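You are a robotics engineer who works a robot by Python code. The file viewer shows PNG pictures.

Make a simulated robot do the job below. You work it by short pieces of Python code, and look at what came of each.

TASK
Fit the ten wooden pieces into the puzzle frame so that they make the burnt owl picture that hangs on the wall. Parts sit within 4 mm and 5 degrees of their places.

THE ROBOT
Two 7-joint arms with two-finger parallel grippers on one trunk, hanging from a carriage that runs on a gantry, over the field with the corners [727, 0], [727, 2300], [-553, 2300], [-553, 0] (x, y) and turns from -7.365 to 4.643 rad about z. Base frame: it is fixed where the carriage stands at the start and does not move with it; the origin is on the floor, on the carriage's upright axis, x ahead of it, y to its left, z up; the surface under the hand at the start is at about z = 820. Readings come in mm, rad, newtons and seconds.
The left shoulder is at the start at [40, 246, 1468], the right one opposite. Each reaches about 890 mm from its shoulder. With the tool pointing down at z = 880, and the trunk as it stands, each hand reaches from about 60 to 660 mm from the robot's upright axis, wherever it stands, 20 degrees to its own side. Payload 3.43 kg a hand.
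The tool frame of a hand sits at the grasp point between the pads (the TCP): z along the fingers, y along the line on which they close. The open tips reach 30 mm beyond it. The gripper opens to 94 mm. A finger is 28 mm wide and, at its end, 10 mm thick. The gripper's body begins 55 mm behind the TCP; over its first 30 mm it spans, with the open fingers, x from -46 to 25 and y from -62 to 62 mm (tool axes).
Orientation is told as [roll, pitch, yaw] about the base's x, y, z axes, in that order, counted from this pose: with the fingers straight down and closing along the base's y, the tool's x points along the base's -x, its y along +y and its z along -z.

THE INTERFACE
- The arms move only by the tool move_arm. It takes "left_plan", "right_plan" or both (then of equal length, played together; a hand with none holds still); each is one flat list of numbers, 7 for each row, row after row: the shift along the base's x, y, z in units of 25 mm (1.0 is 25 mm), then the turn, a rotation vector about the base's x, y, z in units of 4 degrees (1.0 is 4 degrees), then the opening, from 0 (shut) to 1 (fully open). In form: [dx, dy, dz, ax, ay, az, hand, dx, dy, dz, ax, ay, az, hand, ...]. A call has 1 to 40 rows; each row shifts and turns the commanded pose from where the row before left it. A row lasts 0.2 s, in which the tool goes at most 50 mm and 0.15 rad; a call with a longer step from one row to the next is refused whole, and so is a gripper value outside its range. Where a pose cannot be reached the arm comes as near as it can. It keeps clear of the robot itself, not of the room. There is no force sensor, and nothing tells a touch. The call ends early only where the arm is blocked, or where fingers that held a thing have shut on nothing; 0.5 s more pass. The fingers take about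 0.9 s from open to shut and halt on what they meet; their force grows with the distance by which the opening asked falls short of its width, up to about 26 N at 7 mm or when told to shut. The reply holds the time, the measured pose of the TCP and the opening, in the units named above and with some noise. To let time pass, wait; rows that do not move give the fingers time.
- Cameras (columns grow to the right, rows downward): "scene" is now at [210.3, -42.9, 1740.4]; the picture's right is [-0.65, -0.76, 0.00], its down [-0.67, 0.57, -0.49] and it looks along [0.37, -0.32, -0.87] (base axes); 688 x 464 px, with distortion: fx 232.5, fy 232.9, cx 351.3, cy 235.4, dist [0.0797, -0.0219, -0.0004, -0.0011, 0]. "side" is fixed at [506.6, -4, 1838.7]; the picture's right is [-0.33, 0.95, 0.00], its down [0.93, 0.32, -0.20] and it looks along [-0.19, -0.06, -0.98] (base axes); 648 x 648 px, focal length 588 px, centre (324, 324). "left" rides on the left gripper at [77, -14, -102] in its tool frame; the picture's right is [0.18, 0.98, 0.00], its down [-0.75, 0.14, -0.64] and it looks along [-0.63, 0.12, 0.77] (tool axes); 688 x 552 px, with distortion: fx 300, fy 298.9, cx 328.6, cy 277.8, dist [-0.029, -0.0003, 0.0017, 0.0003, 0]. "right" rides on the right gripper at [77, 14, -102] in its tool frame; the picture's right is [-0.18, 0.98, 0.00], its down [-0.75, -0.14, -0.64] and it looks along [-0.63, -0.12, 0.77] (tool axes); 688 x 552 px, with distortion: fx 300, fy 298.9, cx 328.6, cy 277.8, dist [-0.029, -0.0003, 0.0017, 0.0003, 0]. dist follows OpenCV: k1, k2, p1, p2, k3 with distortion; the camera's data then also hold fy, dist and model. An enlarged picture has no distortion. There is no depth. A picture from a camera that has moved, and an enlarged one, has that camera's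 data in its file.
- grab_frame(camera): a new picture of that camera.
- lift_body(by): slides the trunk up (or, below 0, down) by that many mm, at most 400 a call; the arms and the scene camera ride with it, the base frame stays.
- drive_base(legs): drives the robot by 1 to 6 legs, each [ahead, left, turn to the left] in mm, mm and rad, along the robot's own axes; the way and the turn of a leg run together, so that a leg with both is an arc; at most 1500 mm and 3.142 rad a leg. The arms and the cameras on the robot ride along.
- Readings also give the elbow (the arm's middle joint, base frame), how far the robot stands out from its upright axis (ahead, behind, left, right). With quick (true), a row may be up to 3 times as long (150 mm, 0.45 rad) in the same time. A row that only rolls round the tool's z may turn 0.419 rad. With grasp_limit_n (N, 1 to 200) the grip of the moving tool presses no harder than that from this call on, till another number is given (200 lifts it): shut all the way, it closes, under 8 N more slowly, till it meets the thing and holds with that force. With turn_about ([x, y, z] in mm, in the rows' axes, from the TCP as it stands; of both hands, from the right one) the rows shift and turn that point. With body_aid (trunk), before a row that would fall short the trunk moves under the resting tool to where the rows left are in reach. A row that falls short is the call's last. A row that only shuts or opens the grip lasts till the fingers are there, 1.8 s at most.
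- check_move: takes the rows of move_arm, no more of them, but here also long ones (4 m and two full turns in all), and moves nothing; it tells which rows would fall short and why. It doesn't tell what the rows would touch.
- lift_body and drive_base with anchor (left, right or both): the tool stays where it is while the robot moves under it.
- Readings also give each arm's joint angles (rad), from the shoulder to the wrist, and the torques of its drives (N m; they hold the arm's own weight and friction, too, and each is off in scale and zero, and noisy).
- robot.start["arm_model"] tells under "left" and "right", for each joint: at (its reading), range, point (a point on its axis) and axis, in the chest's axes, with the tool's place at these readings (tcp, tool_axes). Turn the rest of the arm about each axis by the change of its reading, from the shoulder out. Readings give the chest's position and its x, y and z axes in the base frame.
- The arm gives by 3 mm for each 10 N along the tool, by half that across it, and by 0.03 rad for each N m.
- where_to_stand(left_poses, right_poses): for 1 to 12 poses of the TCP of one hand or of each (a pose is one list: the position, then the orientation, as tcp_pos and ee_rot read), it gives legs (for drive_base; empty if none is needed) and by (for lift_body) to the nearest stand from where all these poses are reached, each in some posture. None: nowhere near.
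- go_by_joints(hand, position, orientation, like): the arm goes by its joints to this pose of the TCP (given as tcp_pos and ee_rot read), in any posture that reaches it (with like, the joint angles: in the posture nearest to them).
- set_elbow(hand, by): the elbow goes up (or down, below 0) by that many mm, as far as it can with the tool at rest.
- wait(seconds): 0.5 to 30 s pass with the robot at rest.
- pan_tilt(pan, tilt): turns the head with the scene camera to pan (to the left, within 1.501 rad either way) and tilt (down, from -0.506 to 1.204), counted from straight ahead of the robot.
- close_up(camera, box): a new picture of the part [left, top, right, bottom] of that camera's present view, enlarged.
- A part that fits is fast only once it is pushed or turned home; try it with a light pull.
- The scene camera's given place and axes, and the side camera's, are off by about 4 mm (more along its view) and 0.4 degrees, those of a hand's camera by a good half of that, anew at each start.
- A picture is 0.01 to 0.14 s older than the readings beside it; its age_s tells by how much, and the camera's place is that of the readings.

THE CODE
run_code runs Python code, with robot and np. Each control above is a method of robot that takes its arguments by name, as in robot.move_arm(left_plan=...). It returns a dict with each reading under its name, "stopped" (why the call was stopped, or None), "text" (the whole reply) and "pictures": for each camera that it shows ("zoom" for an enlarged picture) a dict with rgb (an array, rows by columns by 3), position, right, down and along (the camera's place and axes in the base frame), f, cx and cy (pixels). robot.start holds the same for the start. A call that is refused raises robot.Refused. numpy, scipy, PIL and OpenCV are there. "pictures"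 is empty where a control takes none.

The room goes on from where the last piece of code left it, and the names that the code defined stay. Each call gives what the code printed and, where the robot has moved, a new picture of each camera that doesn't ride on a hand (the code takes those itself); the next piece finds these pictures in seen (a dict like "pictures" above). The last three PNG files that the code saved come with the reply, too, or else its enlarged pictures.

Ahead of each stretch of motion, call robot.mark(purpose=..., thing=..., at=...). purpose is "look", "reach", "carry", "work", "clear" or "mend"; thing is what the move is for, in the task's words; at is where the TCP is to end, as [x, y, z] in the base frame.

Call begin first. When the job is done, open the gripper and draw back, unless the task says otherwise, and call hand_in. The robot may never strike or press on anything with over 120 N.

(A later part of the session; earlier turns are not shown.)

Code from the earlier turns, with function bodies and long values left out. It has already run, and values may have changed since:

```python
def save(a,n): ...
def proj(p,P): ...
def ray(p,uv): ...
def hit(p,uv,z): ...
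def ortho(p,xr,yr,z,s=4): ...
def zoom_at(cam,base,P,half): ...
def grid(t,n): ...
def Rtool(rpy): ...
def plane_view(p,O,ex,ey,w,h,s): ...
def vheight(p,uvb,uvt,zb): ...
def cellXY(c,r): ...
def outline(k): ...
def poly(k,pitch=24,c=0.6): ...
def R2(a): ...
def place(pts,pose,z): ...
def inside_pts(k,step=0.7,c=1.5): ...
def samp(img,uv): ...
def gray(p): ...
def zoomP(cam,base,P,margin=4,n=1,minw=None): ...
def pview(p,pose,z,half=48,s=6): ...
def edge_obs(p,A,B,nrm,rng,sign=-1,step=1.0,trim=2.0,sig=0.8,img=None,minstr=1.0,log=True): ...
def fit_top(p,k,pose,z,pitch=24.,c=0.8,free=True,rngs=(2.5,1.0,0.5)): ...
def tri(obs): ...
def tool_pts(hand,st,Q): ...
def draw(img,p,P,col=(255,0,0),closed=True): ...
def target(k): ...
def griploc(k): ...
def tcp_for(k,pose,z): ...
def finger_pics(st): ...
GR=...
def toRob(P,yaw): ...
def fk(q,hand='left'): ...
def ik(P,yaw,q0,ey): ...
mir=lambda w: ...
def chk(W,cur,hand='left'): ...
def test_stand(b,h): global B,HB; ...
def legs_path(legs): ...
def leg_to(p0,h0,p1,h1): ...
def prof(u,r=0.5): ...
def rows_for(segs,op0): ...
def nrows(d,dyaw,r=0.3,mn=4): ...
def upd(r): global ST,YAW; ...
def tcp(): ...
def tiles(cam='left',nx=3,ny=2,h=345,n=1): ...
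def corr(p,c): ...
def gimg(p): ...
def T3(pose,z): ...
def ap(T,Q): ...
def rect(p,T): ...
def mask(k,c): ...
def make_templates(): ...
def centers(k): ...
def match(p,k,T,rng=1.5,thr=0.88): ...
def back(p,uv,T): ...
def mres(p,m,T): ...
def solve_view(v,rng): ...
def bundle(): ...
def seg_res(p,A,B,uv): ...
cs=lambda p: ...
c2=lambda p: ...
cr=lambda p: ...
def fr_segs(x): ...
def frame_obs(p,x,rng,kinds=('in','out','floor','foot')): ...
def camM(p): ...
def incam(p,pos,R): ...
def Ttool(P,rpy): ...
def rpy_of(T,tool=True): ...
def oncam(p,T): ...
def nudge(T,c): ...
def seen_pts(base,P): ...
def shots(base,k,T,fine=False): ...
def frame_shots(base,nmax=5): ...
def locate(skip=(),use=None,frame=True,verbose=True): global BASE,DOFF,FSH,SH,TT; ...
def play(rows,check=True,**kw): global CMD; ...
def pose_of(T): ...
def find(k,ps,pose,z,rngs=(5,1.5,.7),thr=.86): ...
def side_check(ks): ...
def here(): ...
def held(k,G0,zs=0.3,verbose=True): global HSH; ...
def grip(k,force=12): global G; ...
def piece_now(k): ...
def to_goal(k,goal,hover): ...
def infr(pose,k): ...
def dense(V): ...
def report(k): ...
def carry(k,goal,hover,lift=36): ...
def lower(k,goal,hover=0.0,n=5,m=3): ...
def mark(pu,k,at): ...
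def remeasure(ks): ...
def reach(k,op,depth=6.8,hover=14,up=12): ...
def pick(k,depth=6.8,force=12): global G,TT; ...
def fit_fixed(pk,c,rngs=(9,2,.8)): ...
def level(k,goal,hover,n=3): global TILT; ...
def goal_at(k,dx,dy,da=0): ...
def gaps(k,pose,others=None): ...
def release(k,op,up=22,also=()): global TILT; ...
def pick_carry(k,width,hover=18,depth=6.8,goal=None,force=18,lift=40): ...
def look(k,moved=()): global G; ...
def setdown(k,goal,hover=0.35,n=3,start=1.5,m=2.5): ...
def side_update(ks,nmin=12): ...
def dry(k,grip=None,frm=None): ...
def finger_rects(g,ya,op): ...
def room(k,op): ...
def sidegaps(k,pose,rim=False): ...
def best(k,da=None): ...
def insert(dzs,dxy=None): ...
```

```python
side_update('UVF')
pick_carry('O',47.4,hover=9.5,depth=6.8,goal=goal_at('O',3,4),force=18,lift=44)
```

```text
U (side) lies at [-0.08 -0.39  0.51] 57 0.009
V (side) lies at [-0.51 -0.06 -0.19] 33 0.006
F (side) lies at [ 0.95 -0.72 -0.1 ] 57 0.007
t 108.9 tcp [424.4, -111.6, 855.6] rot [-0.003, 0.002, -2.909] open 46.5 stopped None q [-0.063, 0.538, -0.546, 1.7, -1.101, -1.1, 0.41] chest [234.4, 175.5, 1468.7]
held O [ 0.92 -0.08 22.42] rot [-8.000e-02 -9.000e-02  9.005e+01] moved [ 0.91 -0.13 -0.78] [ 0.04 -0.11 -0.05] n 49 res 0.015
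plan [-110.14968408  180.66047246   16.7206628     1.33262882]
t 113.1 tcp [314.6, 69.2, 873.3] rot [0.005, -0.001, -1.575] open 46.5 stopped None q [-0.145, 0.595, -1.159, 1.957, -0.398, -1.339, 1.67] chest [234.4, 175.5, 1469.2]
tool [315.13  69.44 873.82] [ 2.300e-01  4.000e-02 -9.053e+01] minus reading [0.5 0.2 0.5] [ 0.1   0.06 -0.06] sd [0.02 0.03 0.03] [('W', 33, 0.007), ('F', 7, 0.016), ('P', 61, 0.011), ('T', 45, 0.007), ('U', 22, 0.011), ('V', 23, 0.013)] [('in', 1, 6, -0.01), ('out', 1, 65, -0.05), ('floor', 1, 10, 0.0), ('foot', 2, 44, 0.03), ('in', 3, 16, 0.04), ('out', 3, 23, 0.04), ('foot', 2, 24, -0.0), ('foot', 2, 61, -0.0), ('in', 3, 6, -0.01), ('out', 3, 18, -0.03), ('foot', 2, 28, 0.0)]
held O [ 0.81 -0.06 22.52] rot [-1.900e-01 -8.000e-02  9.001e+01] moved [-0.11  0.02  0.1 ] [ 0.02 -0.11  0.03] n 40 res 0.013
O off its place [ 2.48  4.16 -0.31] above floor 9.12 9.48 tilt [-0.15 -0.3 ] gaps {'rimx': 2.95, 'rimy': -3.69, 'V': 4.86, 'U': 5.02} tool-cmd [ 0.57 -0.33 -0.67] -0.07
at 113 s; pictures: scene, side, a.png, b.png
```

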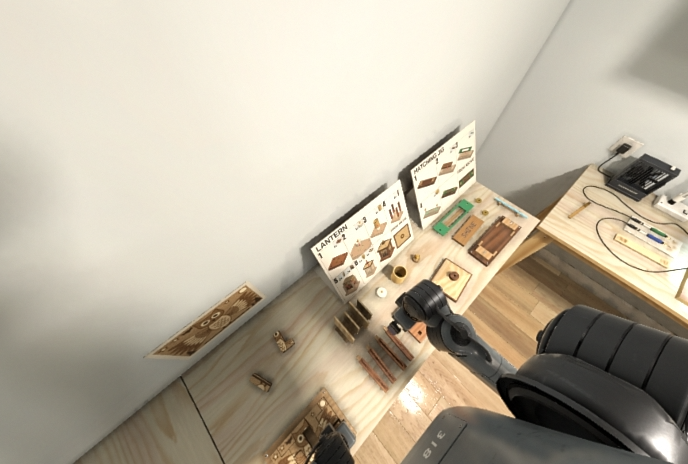

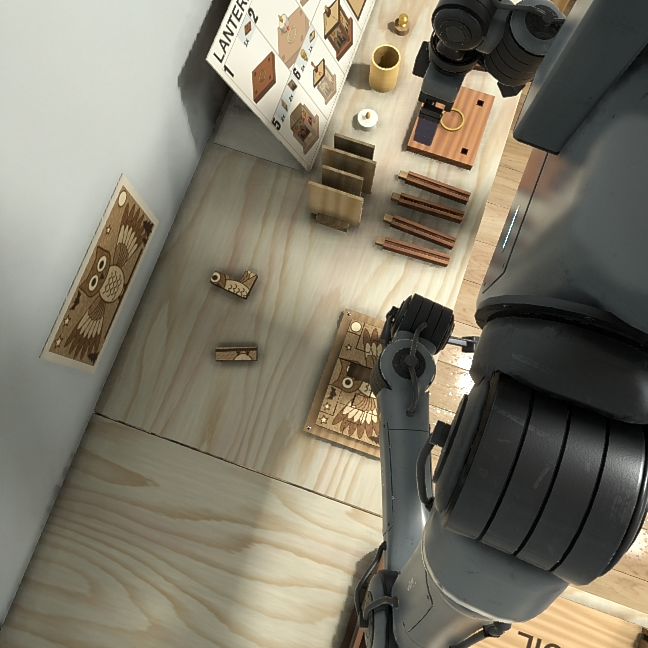

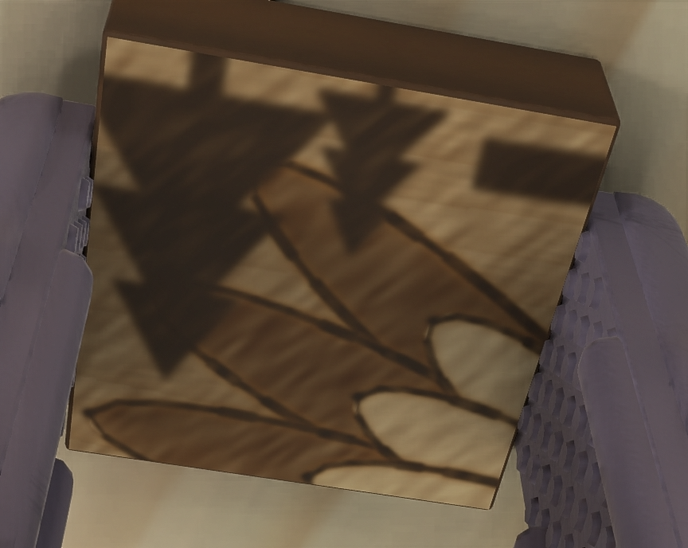

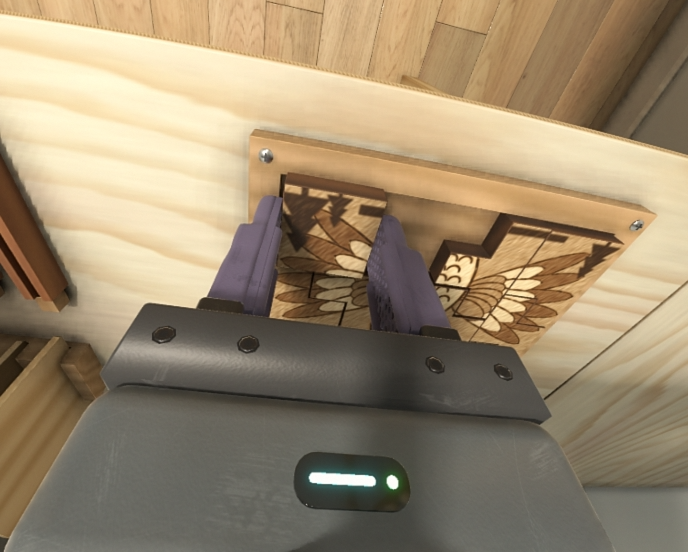

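```python
lower('O',goal_at('O',1.6,-.55,-.2),6.8,3,3); look('O','UV'); g=sidegaps('O',piece_now('O')[0],True); print(g)
if g['+y']>0.9 and g['-x']>0.9:
    setdown('O',goal_at('O',-.2,-.3,.1),0.4,3,1.5,2.5); look('O','UV'); print(sidegaps('O',piece_now('O')[0],True))
```

```text
shift [-0.9  -4.71 -2.5 ] 0.11
t 113.8 tcp [313.9, 65.5, 870.9] rot [0.004, -0.001, -1.575] open 46.5 stopped None q [-0.15, 0.583, -1.136, 1.944, -0.41, -1.335, 1.662] chest [234.4, 175.5, 1469.2]
U (side) lies at [-0.08 -0.38  0.51] 38 0.007
V (side) lies at [-0.55 -0.21 -0.13] 20 0.008
tool [313.89  64.49 872.02] [ 1.400e-01  6.000e-02 -9.057e+01] minus reading [-0.  -1.   1.1] [ 0.12  0.09 -0.1 ] sd [0.02 0.03 0.03] [('W', 34, 0.011), ('F', 15, 0.026), ('P', 61, 0.007), ('T', 45, 0.01), ('U', 12, 0.018), ('V', 26, 0.034)] [('in', 1, 6, -0.08), ('out', 1, 68, -0.07), ('floor', 1, 13, -0.02), ('foot', 2, 30, 0.05), ('in', 3, 19, 0.03), ('out', 3, 27, 0.03), ('foot', 2, 41, -0.0), ('foot', 2, 55, 0.03), ('in', 3, 9, 0.26)]
held O [ 0.8  -0.06 22.54] rot [-2.000e-01 -7.000e-02  9.001e+01] moved [-0.01  0.    0.01] [ 0.   -0.01  0.  ] n 40 res 0.013
O off its place [ 1.21 -0.78 -0.35] above floor 7.34 7.63 tilt [-0.14 -0.21] gaps {'rimx': 1.67, 'rimy': 1.24, 'V': 0.05, 'U': 0.07} tool-cmd [ 0.23 -0.56  0.02] -0.22
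{'-x': 1.67, '+y': 1.24, '-y': 0.05}
shift [-1.4   0.49 -7.08] 0.45
t 114.7 tcp [313.1, 66.2, 863.3] rot [0.006, 0.002, -1.57] open 46.5 stopped None q [-0.133, 0.583, -1.164, 1.92, -0.386, -1.318, 1.667] chest [234.5, 175.5, 1469.3]
U (side) lies at [-0.09 -0.39  0.53] 39 0.007
V (side) lies at [-0.55 -0.21 -0.16] 20 0.006
tool [313.86  65.59 864.41] [  0.24   0.11 -90.06] minus reading [ 0.8 -0.6  1.1] [-0.01  0.1   0.12] sd [0.02 0.03 0.03] [('W', 28, 0.013), ('F', 10, 0.024), ('P', 61, 0.006), ('T', 45, 0.008), ('U', 14, 0.006), ('V', 21, 0.021)] [('in', 1, 8, -0.07), ('out', 1, 59, -0.07), ('floor', 1, 9, 0.05), ('foot', 2, 48, 0.03), ('in', 3, 16, -0.0), ('out', 3, 22, -0.0), ('foot', 2, 29, -0.0), ('foot', 2, 47, -0.0), ('in', 3, 5, -0.04)]
held O [ 0.8  -0.05 22.54] rot [-2.000e-01 -7.000e-02  9.001e+01] moved [-0.    0.01  0.  ] [ 0.01 -0.01  0.  ] n 40 res 0.014
O off its place [1.24 0.34 0.15] above floor -0.29 0.04 tilt [-0.1  -0.31] gaps {'rimx': 1.78, 'rimy': 0.19, 'V': 1.04, 'U': 1.4} tool-cmd [ 1.6   0.05 -0.5 ] -0.16
{'-x': 1.78, '+y': 0.19, '-y': 1.04}
at 115 s; pictures: scene, side, b.png
```

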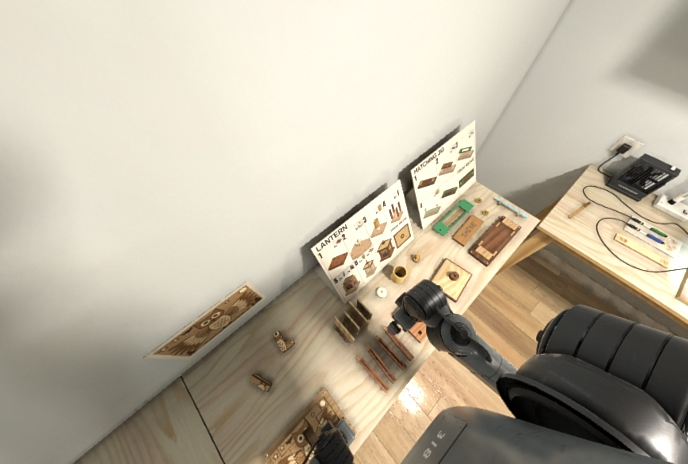

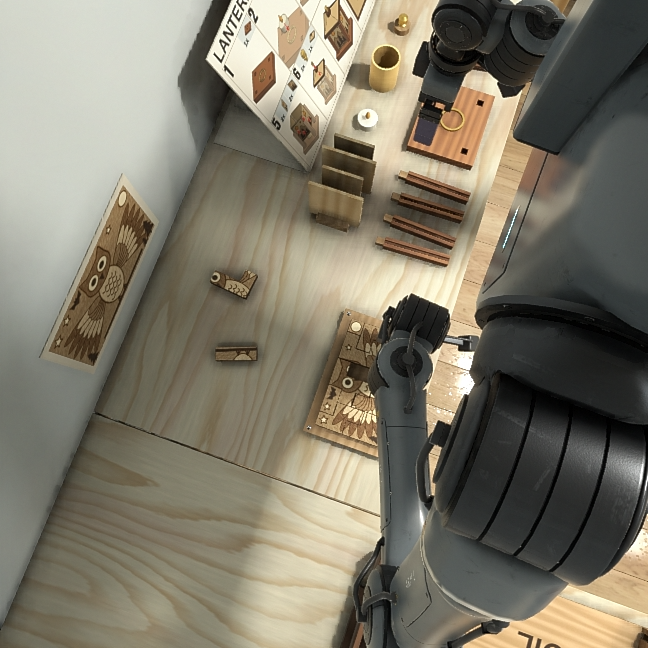

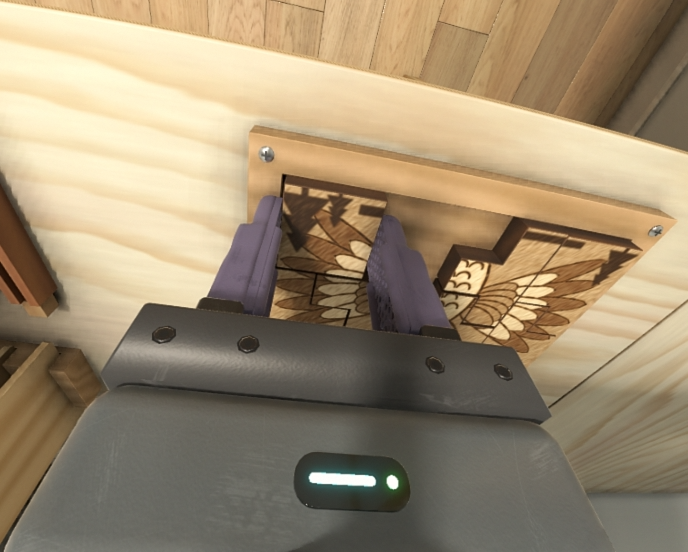

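```python
play(rows_for([([-0.5,0,0.3,0,0],0,2)],0)); look('O','UV'); print(sidegaps('O',piece_now('O')[0],True))
```

```text
t 115.2 tcp [312.0, 65.3, 863.5] rot [0.005, 0.002, -1.568] open 46.5 stopped None q [-0.133, 0.579, -1.164, 1.918, -0.386, -1.319, 1.665] chest [234.4, 175.5, 1469.2]
U (side) lies at [-0.09 -0.39  0.53] 40 0.008
V (side) lies at [-0.55 -0.21 -0.15] 20 0.006
tool [312.32  65.62 864.43] [  0.23   0.1  -90.1 ] minus reading [0.3 0.3 0.9] [-0.01  0.06 -0.04] sd [0.02 0.03 0.03] [('W', 29, 0.019), ('F', 11, 0.028), ('P', 61, 0.009), ('T', 45, 0.01), ('U', 14, 0.014), ('V', 24, 0.027)] [('in', 1, 8, -0.01), ('out', 1, 59, -0.04), ('floor', 1, 8, 0.11), ('foot', 2, 42, 0.0), ('in', 3, 27, 0.18), ('out', 3, 24, -0.0), ('foot', 2, 33, -0.0), ('foot', 2, 47, -0.0), ('in', 3, 16, 0.25)]
held O [ 0.8  -0.06 22.54] rot [-2.000e-01 -7.000e-02  9.001e+01] moved [ 0.   -0.01 -0.  ] [0. 0. 0.] n 40 res 0.014
O off its place [-0.32  0.36  0.11] above floor -0.27 0.05 tilt [-0.1  -0.29] gaps {'rimx': 0.24, 'rimy': 0.2, 'V': 1.07, 'U': 1.41} tool-cmd [ 0.56  0.07 -0.79] -0.21
{'-x': 0.24, '+y': 0.2, '-y': 1.07}
at 115 s; pictures: scene, side, b.png
```

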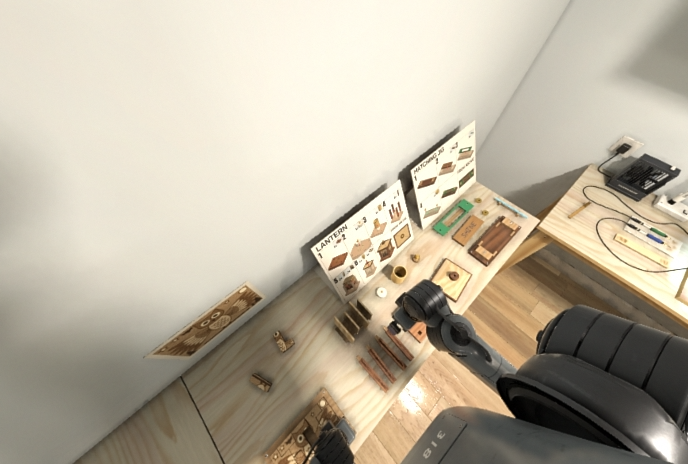

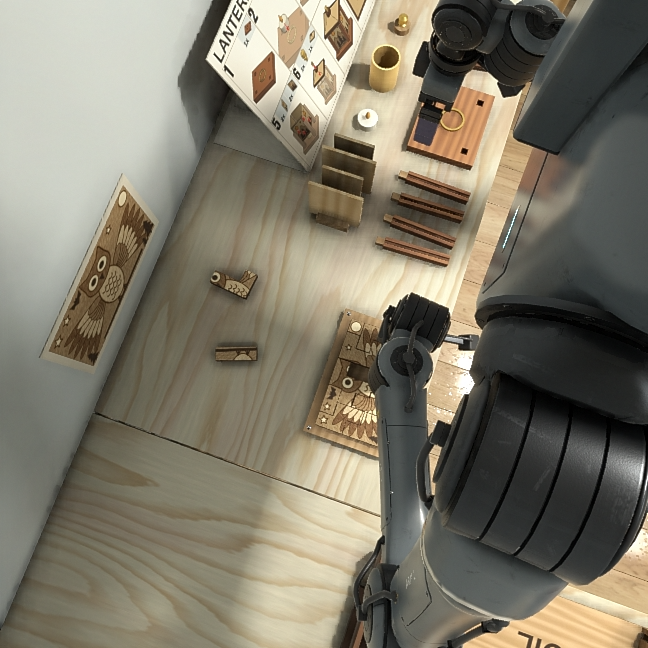

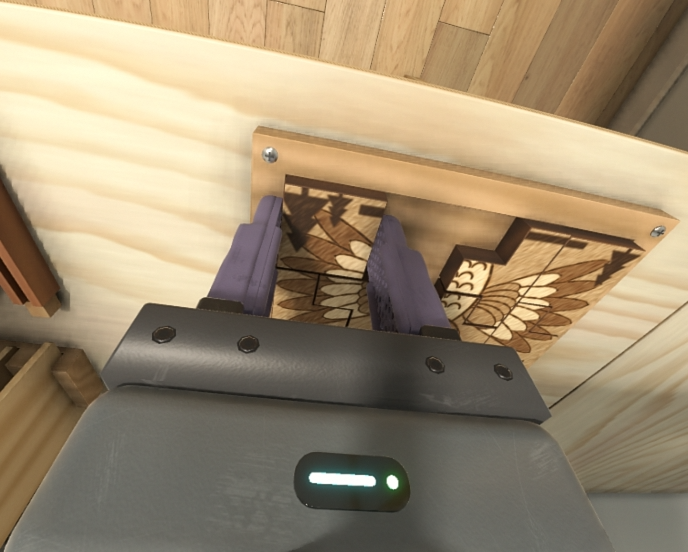

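```python
release('O',60); side_check('I'); dry('I')
reach('I',37,depth=7.0)
```

```text
t 117.0 tcp [312.4, 65.4, 884.4] rot [0.003, 0.002, -1.557] open 59.6 stopped None q [-0.195, 0.579, -1.086, 1.993, -0.422, -1.377, 1.653] chest [234.4, 175.5, 1469.2]
tool [313.2   65.44 886.66] [  0.22   0.11 -89.6 ] minus reading [0.8 0.  2.3] [-0.01 -0.05 -0.16] sd [0.02 0.03 0.03] [('W', 42, 0.013), ('F', 4, 0.057), ('P', 61, 0.016), ('T', 45, 0.012), ('U', 46, 0.025), ('V', 32, 0.032), ('M', 5, 0.052)] [('in', 1, 6, -0.05), ('out', 1, 68, -0.07), ('floor', 1, 12, 0.1), ('foot', 2, 25, 0.01), ('in', 3, 59, 0.16), ('out', 3, 23, -0.04), ('in', 3, 26, 0.15), ('out', 3, 25, 0.01), ('foot', 2, 57, -0.0), ('in', 0, 5, 0.08), ('foot', 2, 56, 0.0)]
O lies at [-0.16  0.4   0.58] 46 0.012 {'rimx': 0.2, 'rimy': -0.04, 'V': 0.91, 'U': 1.62}
I (array([0.03, 0.01]), np.float64(-0.02), 33, 0.003)
I None [ -70. -180.] every row is in reach
t 119.7 tcp [413.4, -209.3, 868.9] rot [0.005, 0.0, -1.221] open 37.6 stopped None q [-0.08, 0.099, -0.091, 1.562, -0.723, -1.44, 1.222] chest [234.9, 177.6, 1468.4]
tool [ 412.84 -208.67  870.4 ] [  0.25  -0.1  -70.3 ] minus reading [-0.6  0.6  1.5] [-0.1  -0.   -0.11] sd [0.07 0.06 0.13] [('L', 45, 0.004), ('I', 30, 0.008)] []
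err [-0.67 -1.22 13.4 ] -0.16
at 120 s; pictures: scene, side, c.png, a.png
```

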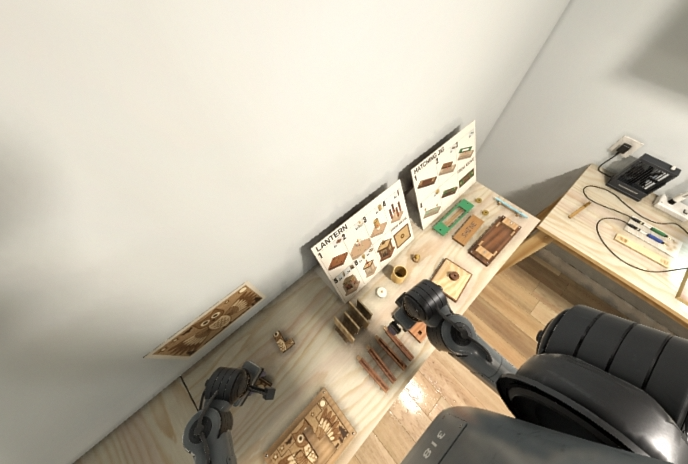

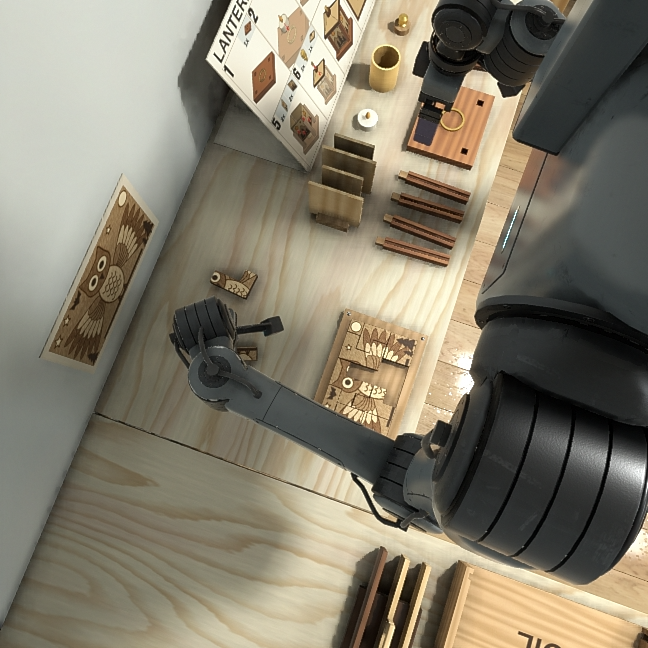

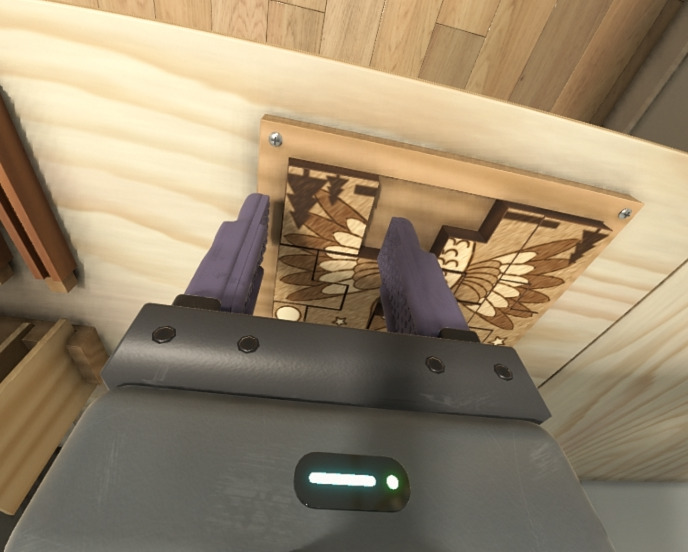

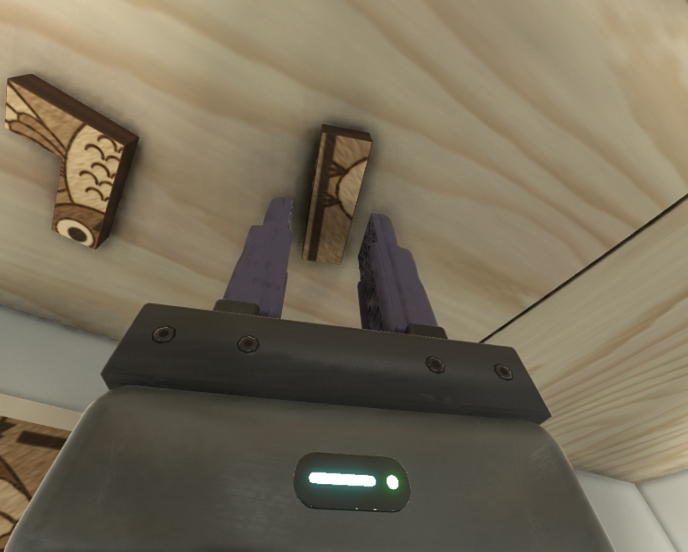

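```python
side_update('OTUV'); print(sidegaps('I',goal_at('I',0,0),True))
pick_carry('I',23.4,hover=19.5,depth=6.8,goal=goal_at('I',.2,2.5),force=18,lift=44); print(sidegaps('I',piece_now('I')[0]))
```

```text
O (side) lies at [-0.19  0.37  0.61] 49 0.006
T (side) lies at [0.78 0.63 0.03] 45 0.005
U (side) lies at [-0.08 -0.39  0.51] 57 0.009
V (side) lies at [-0.54 -0.21 -0.17] 33 0.006
{'+x': 1.36, '-x': 0.78, '+y': 0.6, '-y': -0.03}
t 121.8 tcp [413.2, -206.5, 855.3] rot [0.006, -0.004, -1.212] open 22.9 stopped None q [-0.079, 0.129, -0.127, 1.527, -0.686, -1.395, 1.23] chest [234.9, 177.6, 1468.4]
held I [ 7.13 -0.03 23.17] rot [ 5.4000e-01 -1.3000e-01 -1.7995e+02] moved [-1.31  0.08 -0.02] [ 0.29  0.03 -0.05] n 25 res 0.013
plan [-47.62401688 287.84296042  27.480503    -1.92192367]
t 127.1 tcp [366.1, 80.6, 885.1] rot [0.002, -0.005, -3.139] open 22.9 stopped None q [0.003, 0.778, -1.323, 2.054, -0.562, -1.237, 0.419] chest [234.9, 177.6, 1468.6]
tool [366.84  80.69 884.53] [ 7.0000e-02 -2.8000e-01 -1.8002e+02] minus reading [ 0.7  0.1 -0.6] [ 0.04 -0.    0.06] sd [0.02 0.02 0.04] [('W', 40, 0.009), ('D', 21, 0.011), ('F', 54, 0.011), ('P', 23, 0.025), ('O', 13, 0.02), ('T', 36, 0.007), ('U', 40, 0.015), ('V', 11, 0.007), ('M', 8, 0.033)] [('in', 3, 6, 0.02), ('out', 0, 25, 0.03), ('out', 2, 11, 0.11), ('out', 3, 31, -0.04), ('in', 0, 12, 0.2), ('out', 0, 62, 0.03), ('out', 2, 39, 0.07), ('out', 0, 26, 0.03), ('out', 2, 22, 0.12)]
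held I [ 7.04  0.03 23.25] rot [ 3.4000e-01 -6.0000e-02 -1.7991e+02] moved [-0.09  0.05  0.08] [-0.2  -0.06 -0.04] n 20 res 0.017
I off its place [0.92 2.84 0.28] above floor 19.06 19.44 tilt [0.27 0.22] gaps {'rimy': -2.41, 'T': 0.4, 'O': 1.79} tool-cmd [ 0.28 -0.92 -0.74] 0.08
{'+x': 0.4, '-x': 1.79, '-y': 2.88}
at 127 s; pictures: scene, side, a.png, b.png
```

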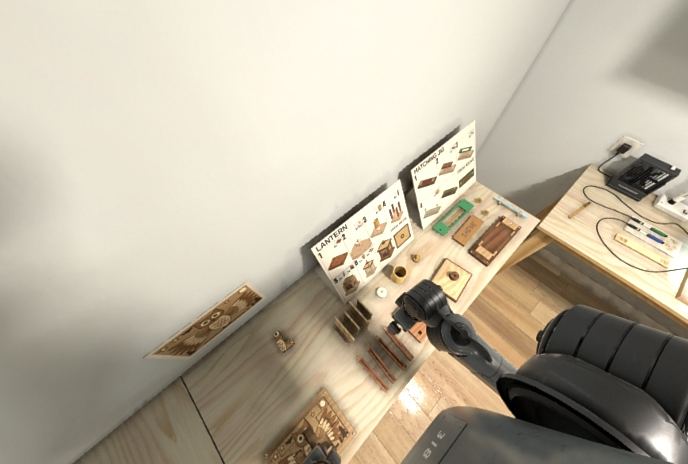

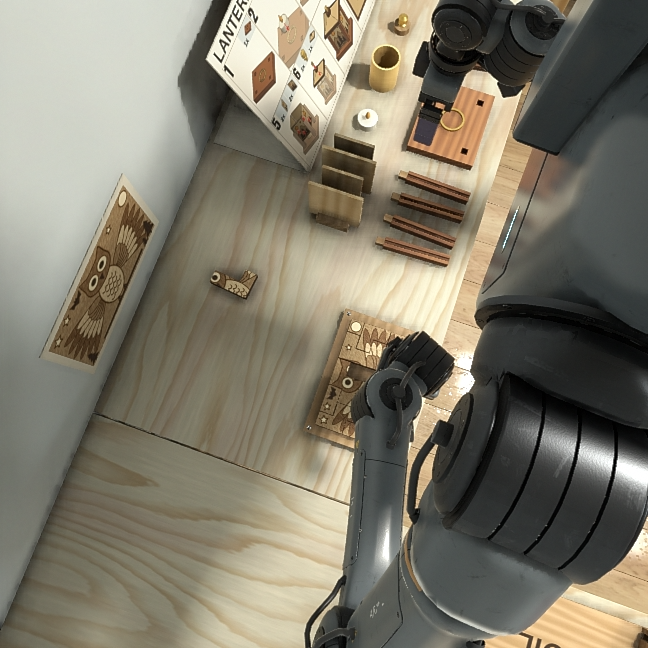

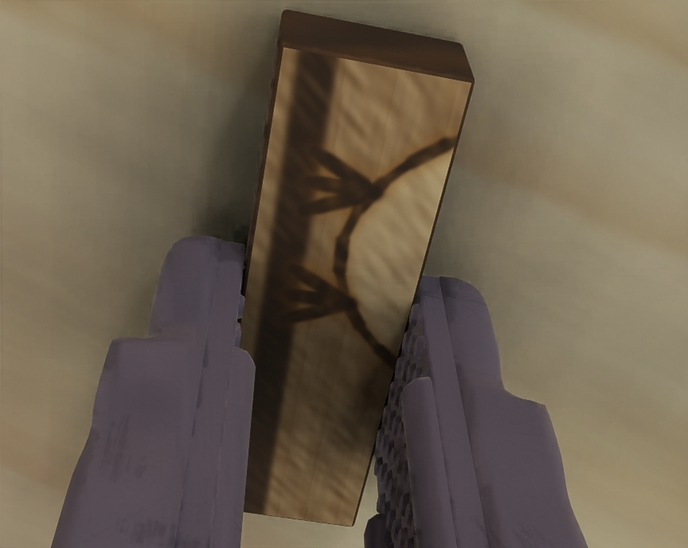

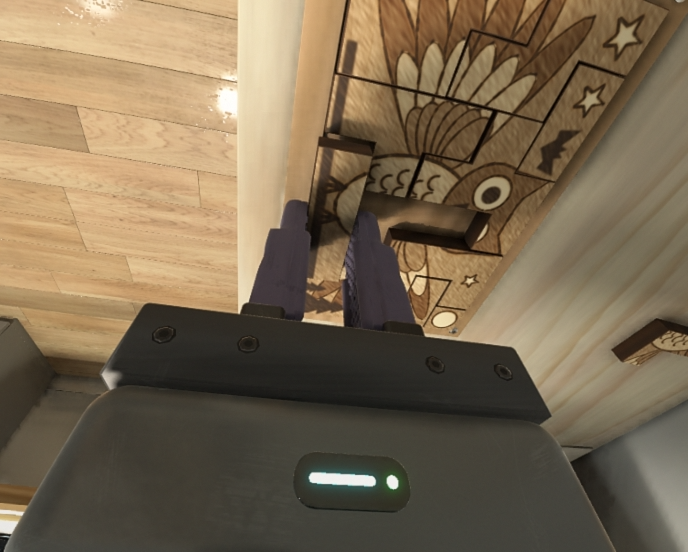

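```python
lower('I',goal_at('I',.35,2.4,.25),15.6,3,3); look('I'); g=sidegaps('I',piece_now('I')[0]); print(g)
def enter_I():
    d=to_goal('I',goal_at('I',.3,-.55,.2),7.0)
    play(rows_for([([0,0,d[2],0,0],0,4),([d[0],d[1],0,d[3],0],2,3)],0)); look('I','TFO'); print(sidegaps('I',piece_now('I')[0],True))
if min(g['+x'],g['-x'])>0.6: enter_I()
```

```text
shift [-0.57 -0.44 -3.65] -0.03
t 127.8 tcp [365.0, 80.5, 880.7] rot [0.002, -0.005, -3.139] open 22.9 stopped None q [0.012, 0.777, -1.339, 2.044, -0.543, -1.23, 0.412] chest [234.9, 177.6, 1468.6]
tool [366.76  80.87 881.21] [ 5.0000e-02 -2.6000e-01 -1.8002e+02] minus reading [1.8 0.4 0.5] [ 0.07 -0.02  0.06] sd [0.02 0.02 0.04] [('W', 40, 0.007), ('D', 21, 0.011), ('F', 54, 0.019), ('P', 23, 0.024), ('O', 15, 0.017), ('T', 36, 0.008), ('U', 40, 0.012), ('V', 11, 0.011), ('M', 8, 0.035)] [('in', 3, 6, 0.16), ('out', 0, 21, 0.02), ('out', 2, 7, 0.11), ('out', 3, 74, -0.11), ('in', 0, 9, 0.09), ('out', 0, 65, 0.03), ('out', 2, 32, -0.32), ('in', 0, 5, 0.22), ('out', 0, 27, 0.03), ('out', 2, 21, 0.13)]
held I [ 7.02  0.03 23.28] rot [ 3.2000e-01 -4.0000e-02 -1.7991e+02] moved [-0.02  0.    0.03] [-0.03 -0.02  0.  ] n 20 res 0.018
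I off its place [0.83 3.02 0.27] above floor 15.71 16.09 tilt [0.27 0.22] gaps {'rimy': -2.59, 'T': 0.48, 'O': 1.7} tool-cmd [ 0.78 -0.31 -0.41] 0.1
{'+x': 0.48, '-x': 1.7, '-y': 3.06}
at 128 s; pictures: scene, side, b.png
```

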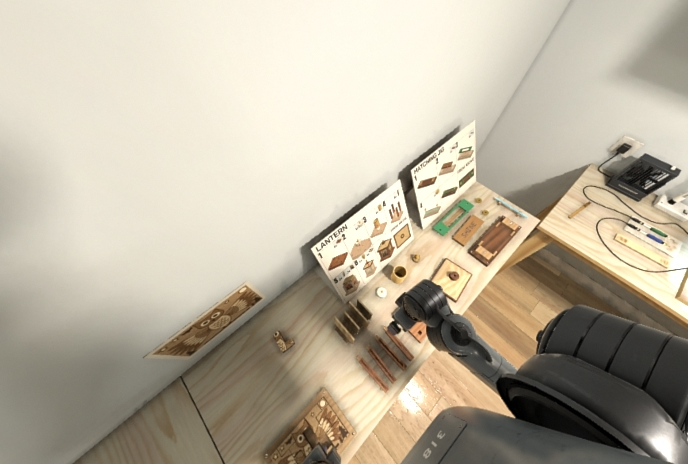

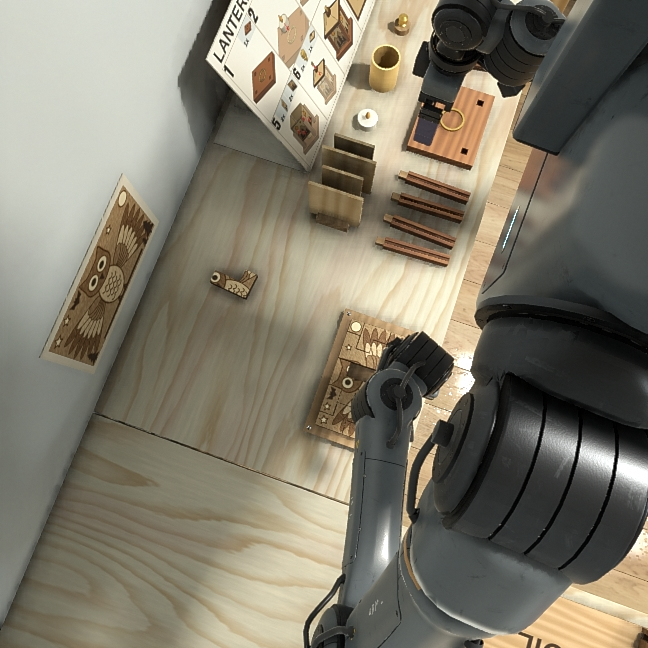

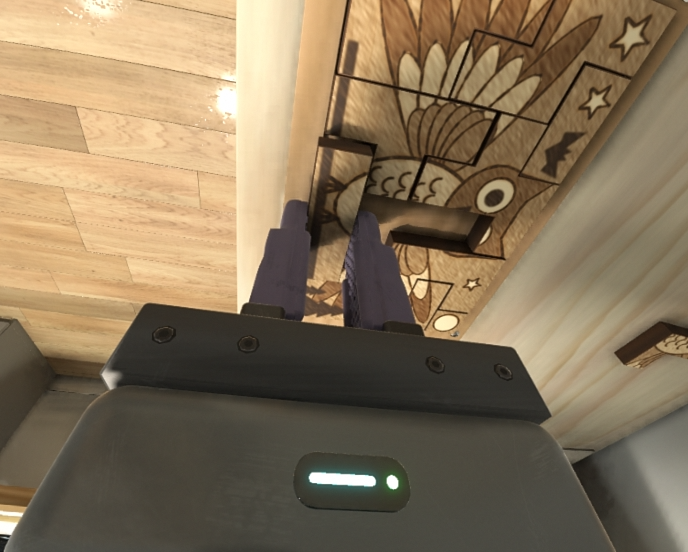

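```python
insert([-.8,-1.6,-2.6,-2.3,-1.2,-.3],[[-.35,0],[-.05,0],[0,-.3],[0,-1.1],[0,-1.3],[0,-.6]]); look('I','TFO'); print(sidegaps('I',piece_now('I')[0],True))
```

```text
t 129.5 tcp [365.8, 77.1, 872.1] rot [0.002, -0.007, -3.137] open 22.9 stopped None q [0.03, 0.768, -1.356, 2.012, -0.52, -1.21, 0.396] chest [235.0, 177.6, 1468.6]
F (side) lies at [ 0.95 -0.72 -0.1 ] 42 0.006
tool [366.28  77.5  872.21] [ 5.0e-02 -2.9e-01 -1.8e+02] minus reading [0.5 0.4 0.1] [ 0.07 -0.11 -0.04] sd [0.03 0.02 0.06] [('W', 37, 0.013), ('D', 21, 0.011), ('F', 55, 0.009), ('P', 21, 0.025), ('U', 38, 0.018), ('V', 10, 0.011), ('M', 5, 0.027)] [('out', 0, 13, 0.02), ('out', 2, 8, 0.07), ('in', 0, 11, 0.03), ('out', 0, 63, 0.03), ('out', 2, 26, 0.07), ('in', 0, 5, -0.32), ('out', 0, 22, 0.04), ('out', 2, 12, 0.13)]
held I [ 7.02  0.03 23.29] rot [ 3.1000e-01 -4.0000e-02 -1.7992e+02] moved [-0.    0.    0.01] [-0.01 -0.01  0.01] n 20 res 0.021
T lies at [0.82 0.46 0.25] 36 0.01 {'rimy': 0.07, 'W': 0.21, 'P': 0.38, 'F': 0.46}
O lies at [-0.19  0.38  0.58] 12 0.016 {'rimx': 0.17, 'rimy': -0.02, 'V': 0.9, 'U': 1.6}
I off its place [ 0.35 -0.35  0.28] above floor 6.68 7.09 tilt [0.26 0.25] gaps {'rimy': 0.77, 'T': -0.01, 'O': 1.19} tool-cmd [ 0.7  -0.38 -0.62] 0.12
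{'+x': 0.96, '-x': 1.19, '+y': 0.77, '-y': -0.01}
at 129 s; pictures: scene, side, b.png
```

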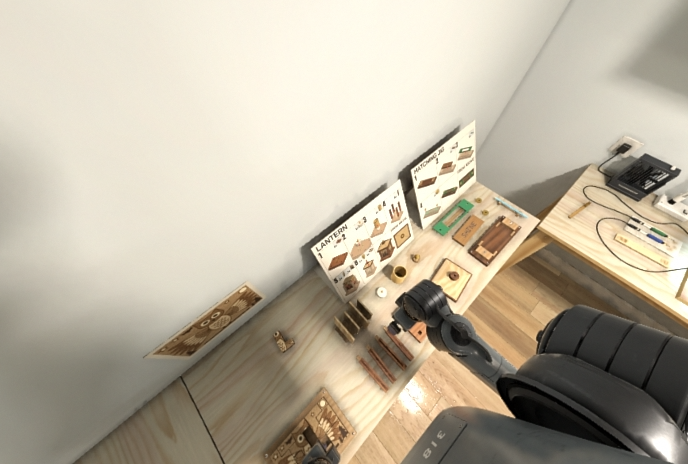

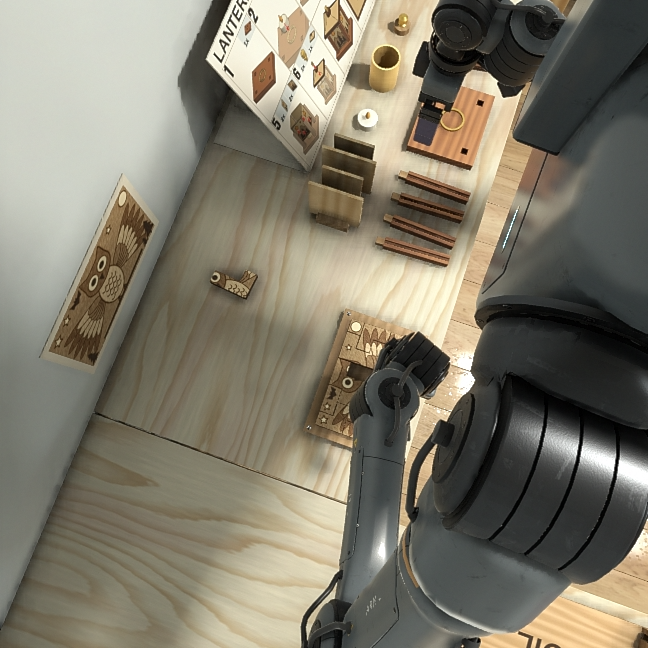

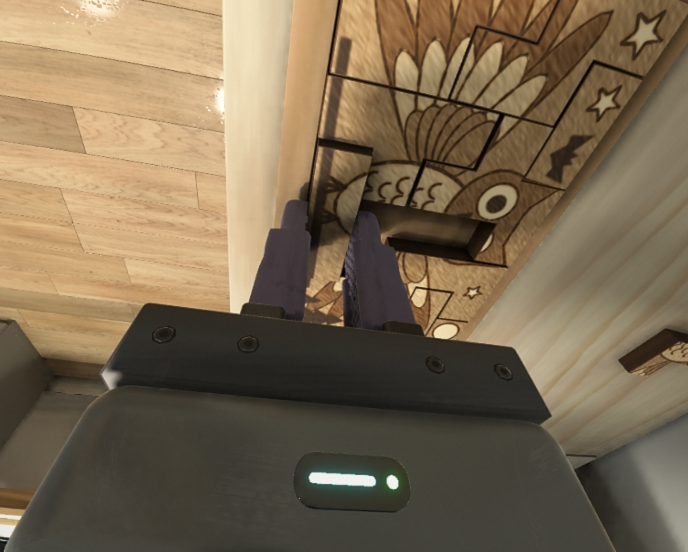

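```python
insert([-1.0,-2.0,-1.9,-1.0,-.3],[[0,-.25],[0,-.05],[0,0],[0,.4],[0,.4]]); look('I','TFO'); print(sidegaps('I',piece_now('I')[0],True))
```

```text
t 130.7 tcp [365.7, 79.2, 865.0] rot [0.004, -0.007, -3.137] open 22.9 stopped None q [0.045, 0.766, -1.386, 1.993, -0.483, -1.196, 0.38] chest [234.9, 177.6, 1468.6]
F (side) lies at [ 0.95 -0.72 -0.11] 47 0.007
tool [366.44  78.22 866.03] [ 9.0000e-02 -2.5000e-01 -1.7997e+02] minus reading [ 0.7 -1.   1. ] [ 0.14 -0.15 -0.01] sd [0.03 0.02 0.06] [('W', 35, 0.009), ('D', 21, 0.007), ('F', 55, 0.011), ('P', 22, 0.02), ('U', 38, 0.018), ('V', 10, 0.025), ('M', 3, 0.025)] [('out', 0, 61, 0.05), ('out', 2, 9, 0.11), ('in', 0, 10, -0.19), ('out', 0, 30, 0.03), ('out', 2, 16, 0.13)]
held I [ 7.01  0.03 23.29] rot [ 2.9000e-01 -4.0000e-02 -1.7992e+02] moved [-0.01 -0.    0.01] [-0.02 -0.    0.  ] n 20 res 0.018
T lies at [ 0.88 -0.17  0.53] 39 0.008 {'rimy': 0.61, 'W': -0.03, 'P': 0.27, 'F': 0.58}
O lies at [-0.2   0.37  0.56] 12 0.009 {'rimx': 0.17, 'rimy': -0.01, 'V': 0.9, 'U': 1.6}
I off its place [0.52 0.35 0.32] above floor 0.54 0.88 tilt [0.2  0.21] gaps {'rimy': 0.05, 'T': 0.7, 'O': 1.38} tool-cmd [ 0.85 -0.16 -0.59] 0.15
{'+x': 0.7, '-x': 1.38, '+y': 0.05, '-y': 1.38}
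at 131 s; pictures: scene, side, b.png
```

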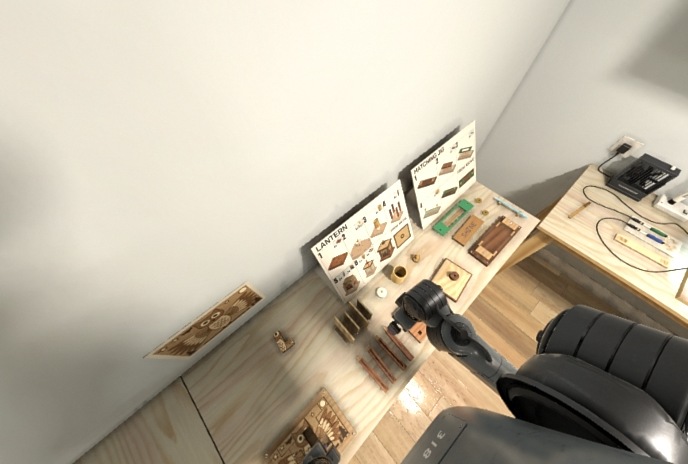

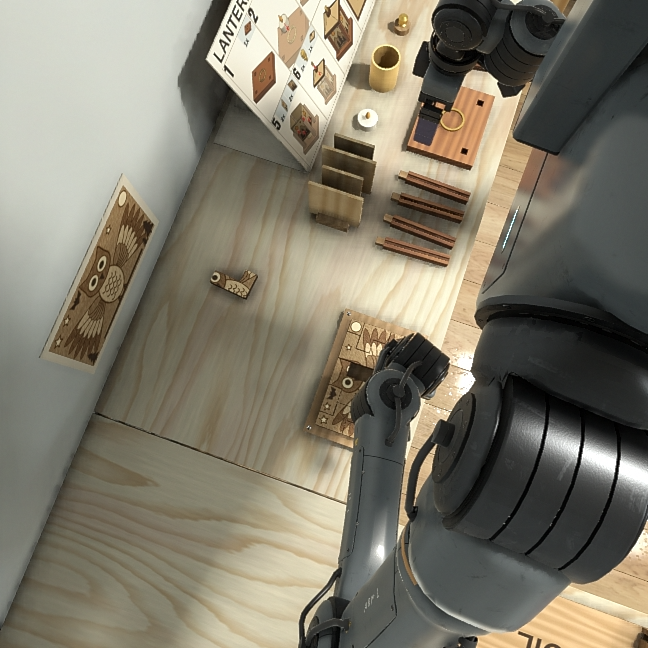

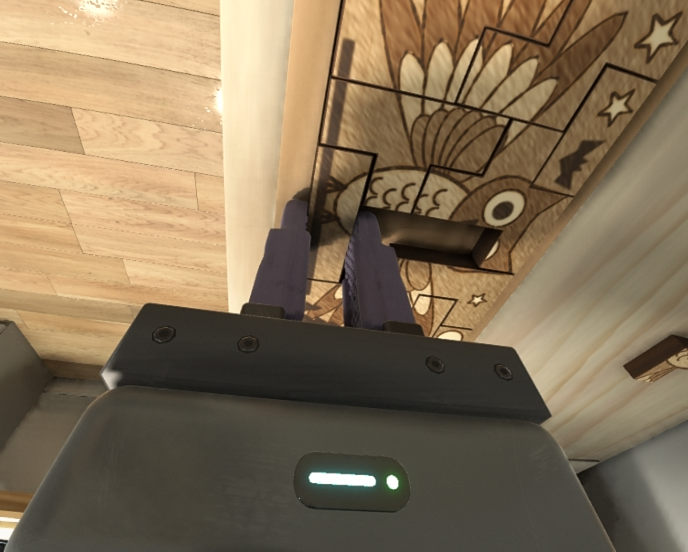

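```python
release('I',33,also='T'); side_check('L')
GR['L']=((4.15,2),-180); room('L',85); dry('L')
reach('L',85,depth=4.6,hover=12)
side_update('ITFUO'); gL=best('L')
```

```text
t 132.6 tcp [364.9, 79.0, 886.0] rot [0.001, -0.004, -3.138] open 32.6 stopped None q [-0.016, 0.777, -1.288, 2.063, -0.593, -1.246, 0.426] chest [234.9, 177.6, 1468.6]
tool [366.59  78.69 888.12] [ 8.0000e-02 -3.0000e-01 -1.8004e+02] minus reading [ 1.7 -0.3  2.1] [-0.02  0.07 -0.01] sd [0.03 0.02 0.03] [('W', 40, 0.007), ('D', 21, 0.014), ('F', 54, 0.015), ('P', 24, 0.031), ('O', 38, 0.012), ('U', 35, 0.013), ('V', 5, 0.014), ('M', 7, 0.028)] [('in', 0, 7, 0.25), ('out', 0, 26, 0.01), ('out', 3, 33, -0.07), ('in', 0, 18, 0.07), ('out', 0, 63, 0.01), ('out', 2, 23, -0.0), ('in', 0, 8, 0.25), ('out', 0, 28, 0.05), ('out', 2, 24, 0.13)]
T lies at [ 0.92 -0.17  0.51] 40 0.01 {'rimy': 0.61, 'W': -0.05, 'P': 0.23, 'F': 0.61, 'I': 0.75}
I lies at [0.5  0.14 0.33] 25 0.007 {'rimy': 0.25, 'T': 0.77, 'O': 1.37}
L (array([0.01, 0.01]), np.float64(-0.01), 45, 0.003)
L {'L': 6.8}
L {'L': 6.8}
L None [-186. -180.] every row is in reach
t 135.7 tcp [294.6, -253.7, 870.3] rot [-0.004, -0.003, 3.043] open 84.9 stopped None q [0.274, 0.096, -0.475, 1.222, -0.979, -1.319, -0.209] chest [234.9, 177.6, 1468.7]
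tool [ 294.79 -253.31  870.75] [-2.0000e-01 -1.2000e-01 -1.8597e+02] minus reading [0.2 0.4 0.5] [-0.04 -0.05 -0.09] sd [0.09 0.08 0.12] [('L', 45, 0.009)] []
err [ 0.6  -0.61 11.35] 0.28
I (side) lies at [0.47 0.14 0.36] 33 0.003
T hidden from the side camera
F (side) lies at [ 0.95 -0.72 -0.1 ] 29 0.008
U (side) lies at [-0.08 -0.39  0.51] 57 0.01
O (side) lies at [-0.19  0.37  0.61] 49 0.006
best entry [ 0.42 -0.04  0.3   0.9   0.72]
at 136 s; pictures: scene, side, c.png, a.png
```

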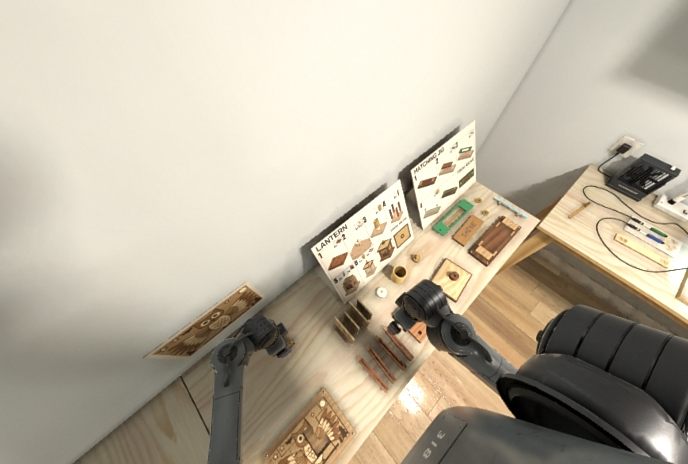

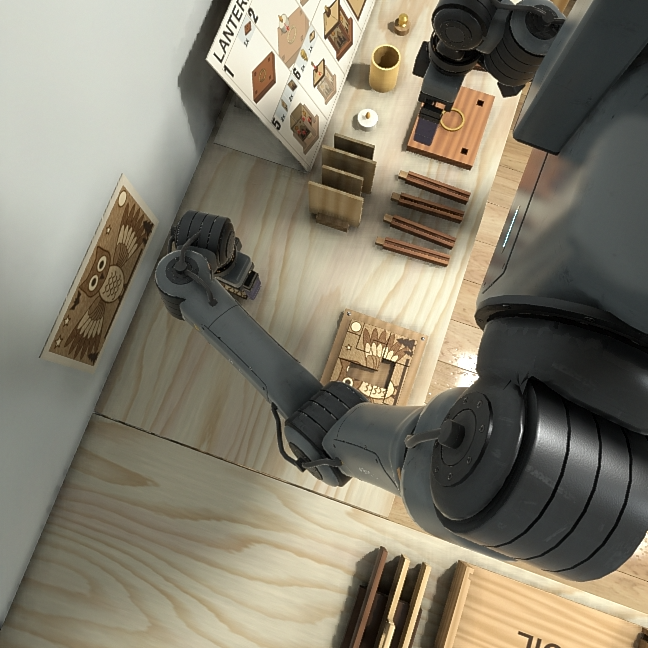

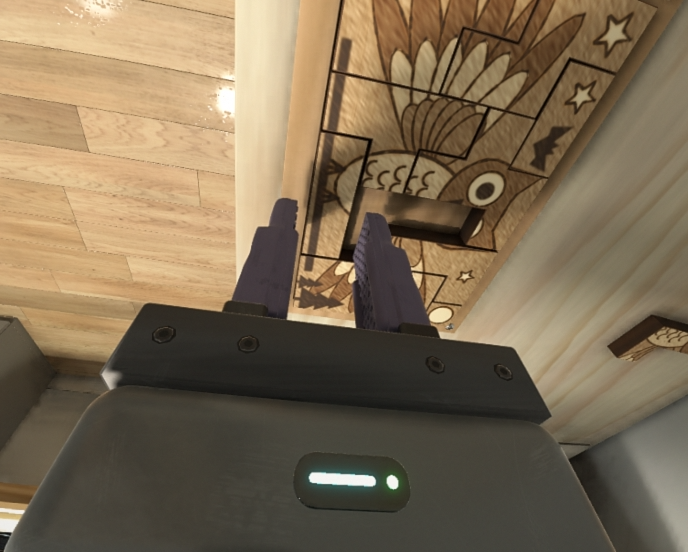

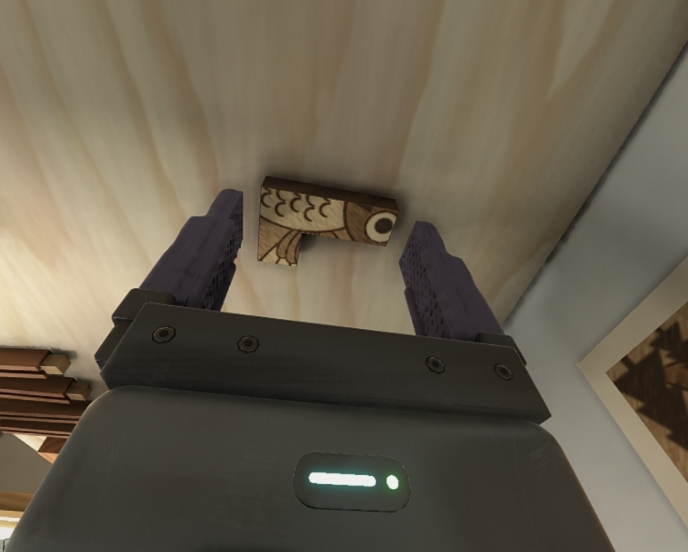

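```python
pick_carry('L',71.4,hover=19,depth=4.8,goal=goal_at('L',.25,-.1,.3),force=14,lift=44); print(sidegaps('L',piece_now('L')[0]))
```

```text
t 137.8 tcp [293.6, -252.1, 858.9] rot [-0.002, -0.001, 3.032] open 70.6 stopped None q [0.29, 0.108, -0.525, 1.185, -0.93, -1.272, -0.23] chest [234.9, 177.6, 1468.7]
held L [-1.28 -6.03 25.48] rot [-2.2000e-01 -1.0000e-01 -1.7975e+02] moved [ 1.06 -0.11  0.25] [-0.02 -0.02 -0.25] n 43 res 0.012
plan [7.40098725e+01 2.82369393e+02 2.72547078e+01 1.06465745e-01]
t 141.2 tcp [368.3, 29.5, 886.1] rot [0.007, -0.002, 3.137] open 70.8 stopped None q [-0.269, 0.649, -0.836, 2.021, -0.712, -1.278, 0.166] chest [235.0, 177.6, 1468.7]
tool [368.84  29.87 886.16] [ 2.800e-01 -6.000e-02 -1.806e+02] minus reading [0.5 0.4 0.1] [ 0.12 -0.06 -0.11] sd [0.02 0.02 0.02] [('W', 27, 0.009), ('D', 21, 0.012), ('F', 48, 0.015), ('P', 16, 0.025), ('I', 13, 0.023), ('O', 17, 0.02), ('T', 35, 0.018), ('U', 18, 0.006), ('V', 33, 0.014), ('M', 8, 0.028)] [('in', 2, 5, -0.42), ('in', 3, 12, -0.01), ('out', 2, 11, 0.09), ('out', 3, 63, -0.06), ('in', 0, 5, 0.2), ('out', 0, 36, 0.16), ('in', 2, 36, -0.23), ('out', 2, 33, 0.06), ('out', 0, 27, 0.09), ('in', 2, 21, -0.09), ('out', 2, 26, 0.02)]
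held L [-1.3  -6.03 25.49] rot [-2.1000e-01 -1.3000e-01 -1.7978e+02] moved [-0.01 -0.    0.01] [0.01 0.03 0.02] n 37 res 0.012
L off its place [ 0.96 -0.21 -0.18] above floor 18.35 19.02 tilt [-0.49 -0.07] gaps {'T': 0.37, 'F': 0.64, 'U': 0.62, 'O': 1.52, 'I': 0.63} tool-cmd [ 1.23 -0.41 -0.95] -0.18
{'+x': 0.37, '-x': 1.42, '+y': 0.63, '-y': 0.6}
at 141 s; pictures: scene, side, a.png, b.png
```

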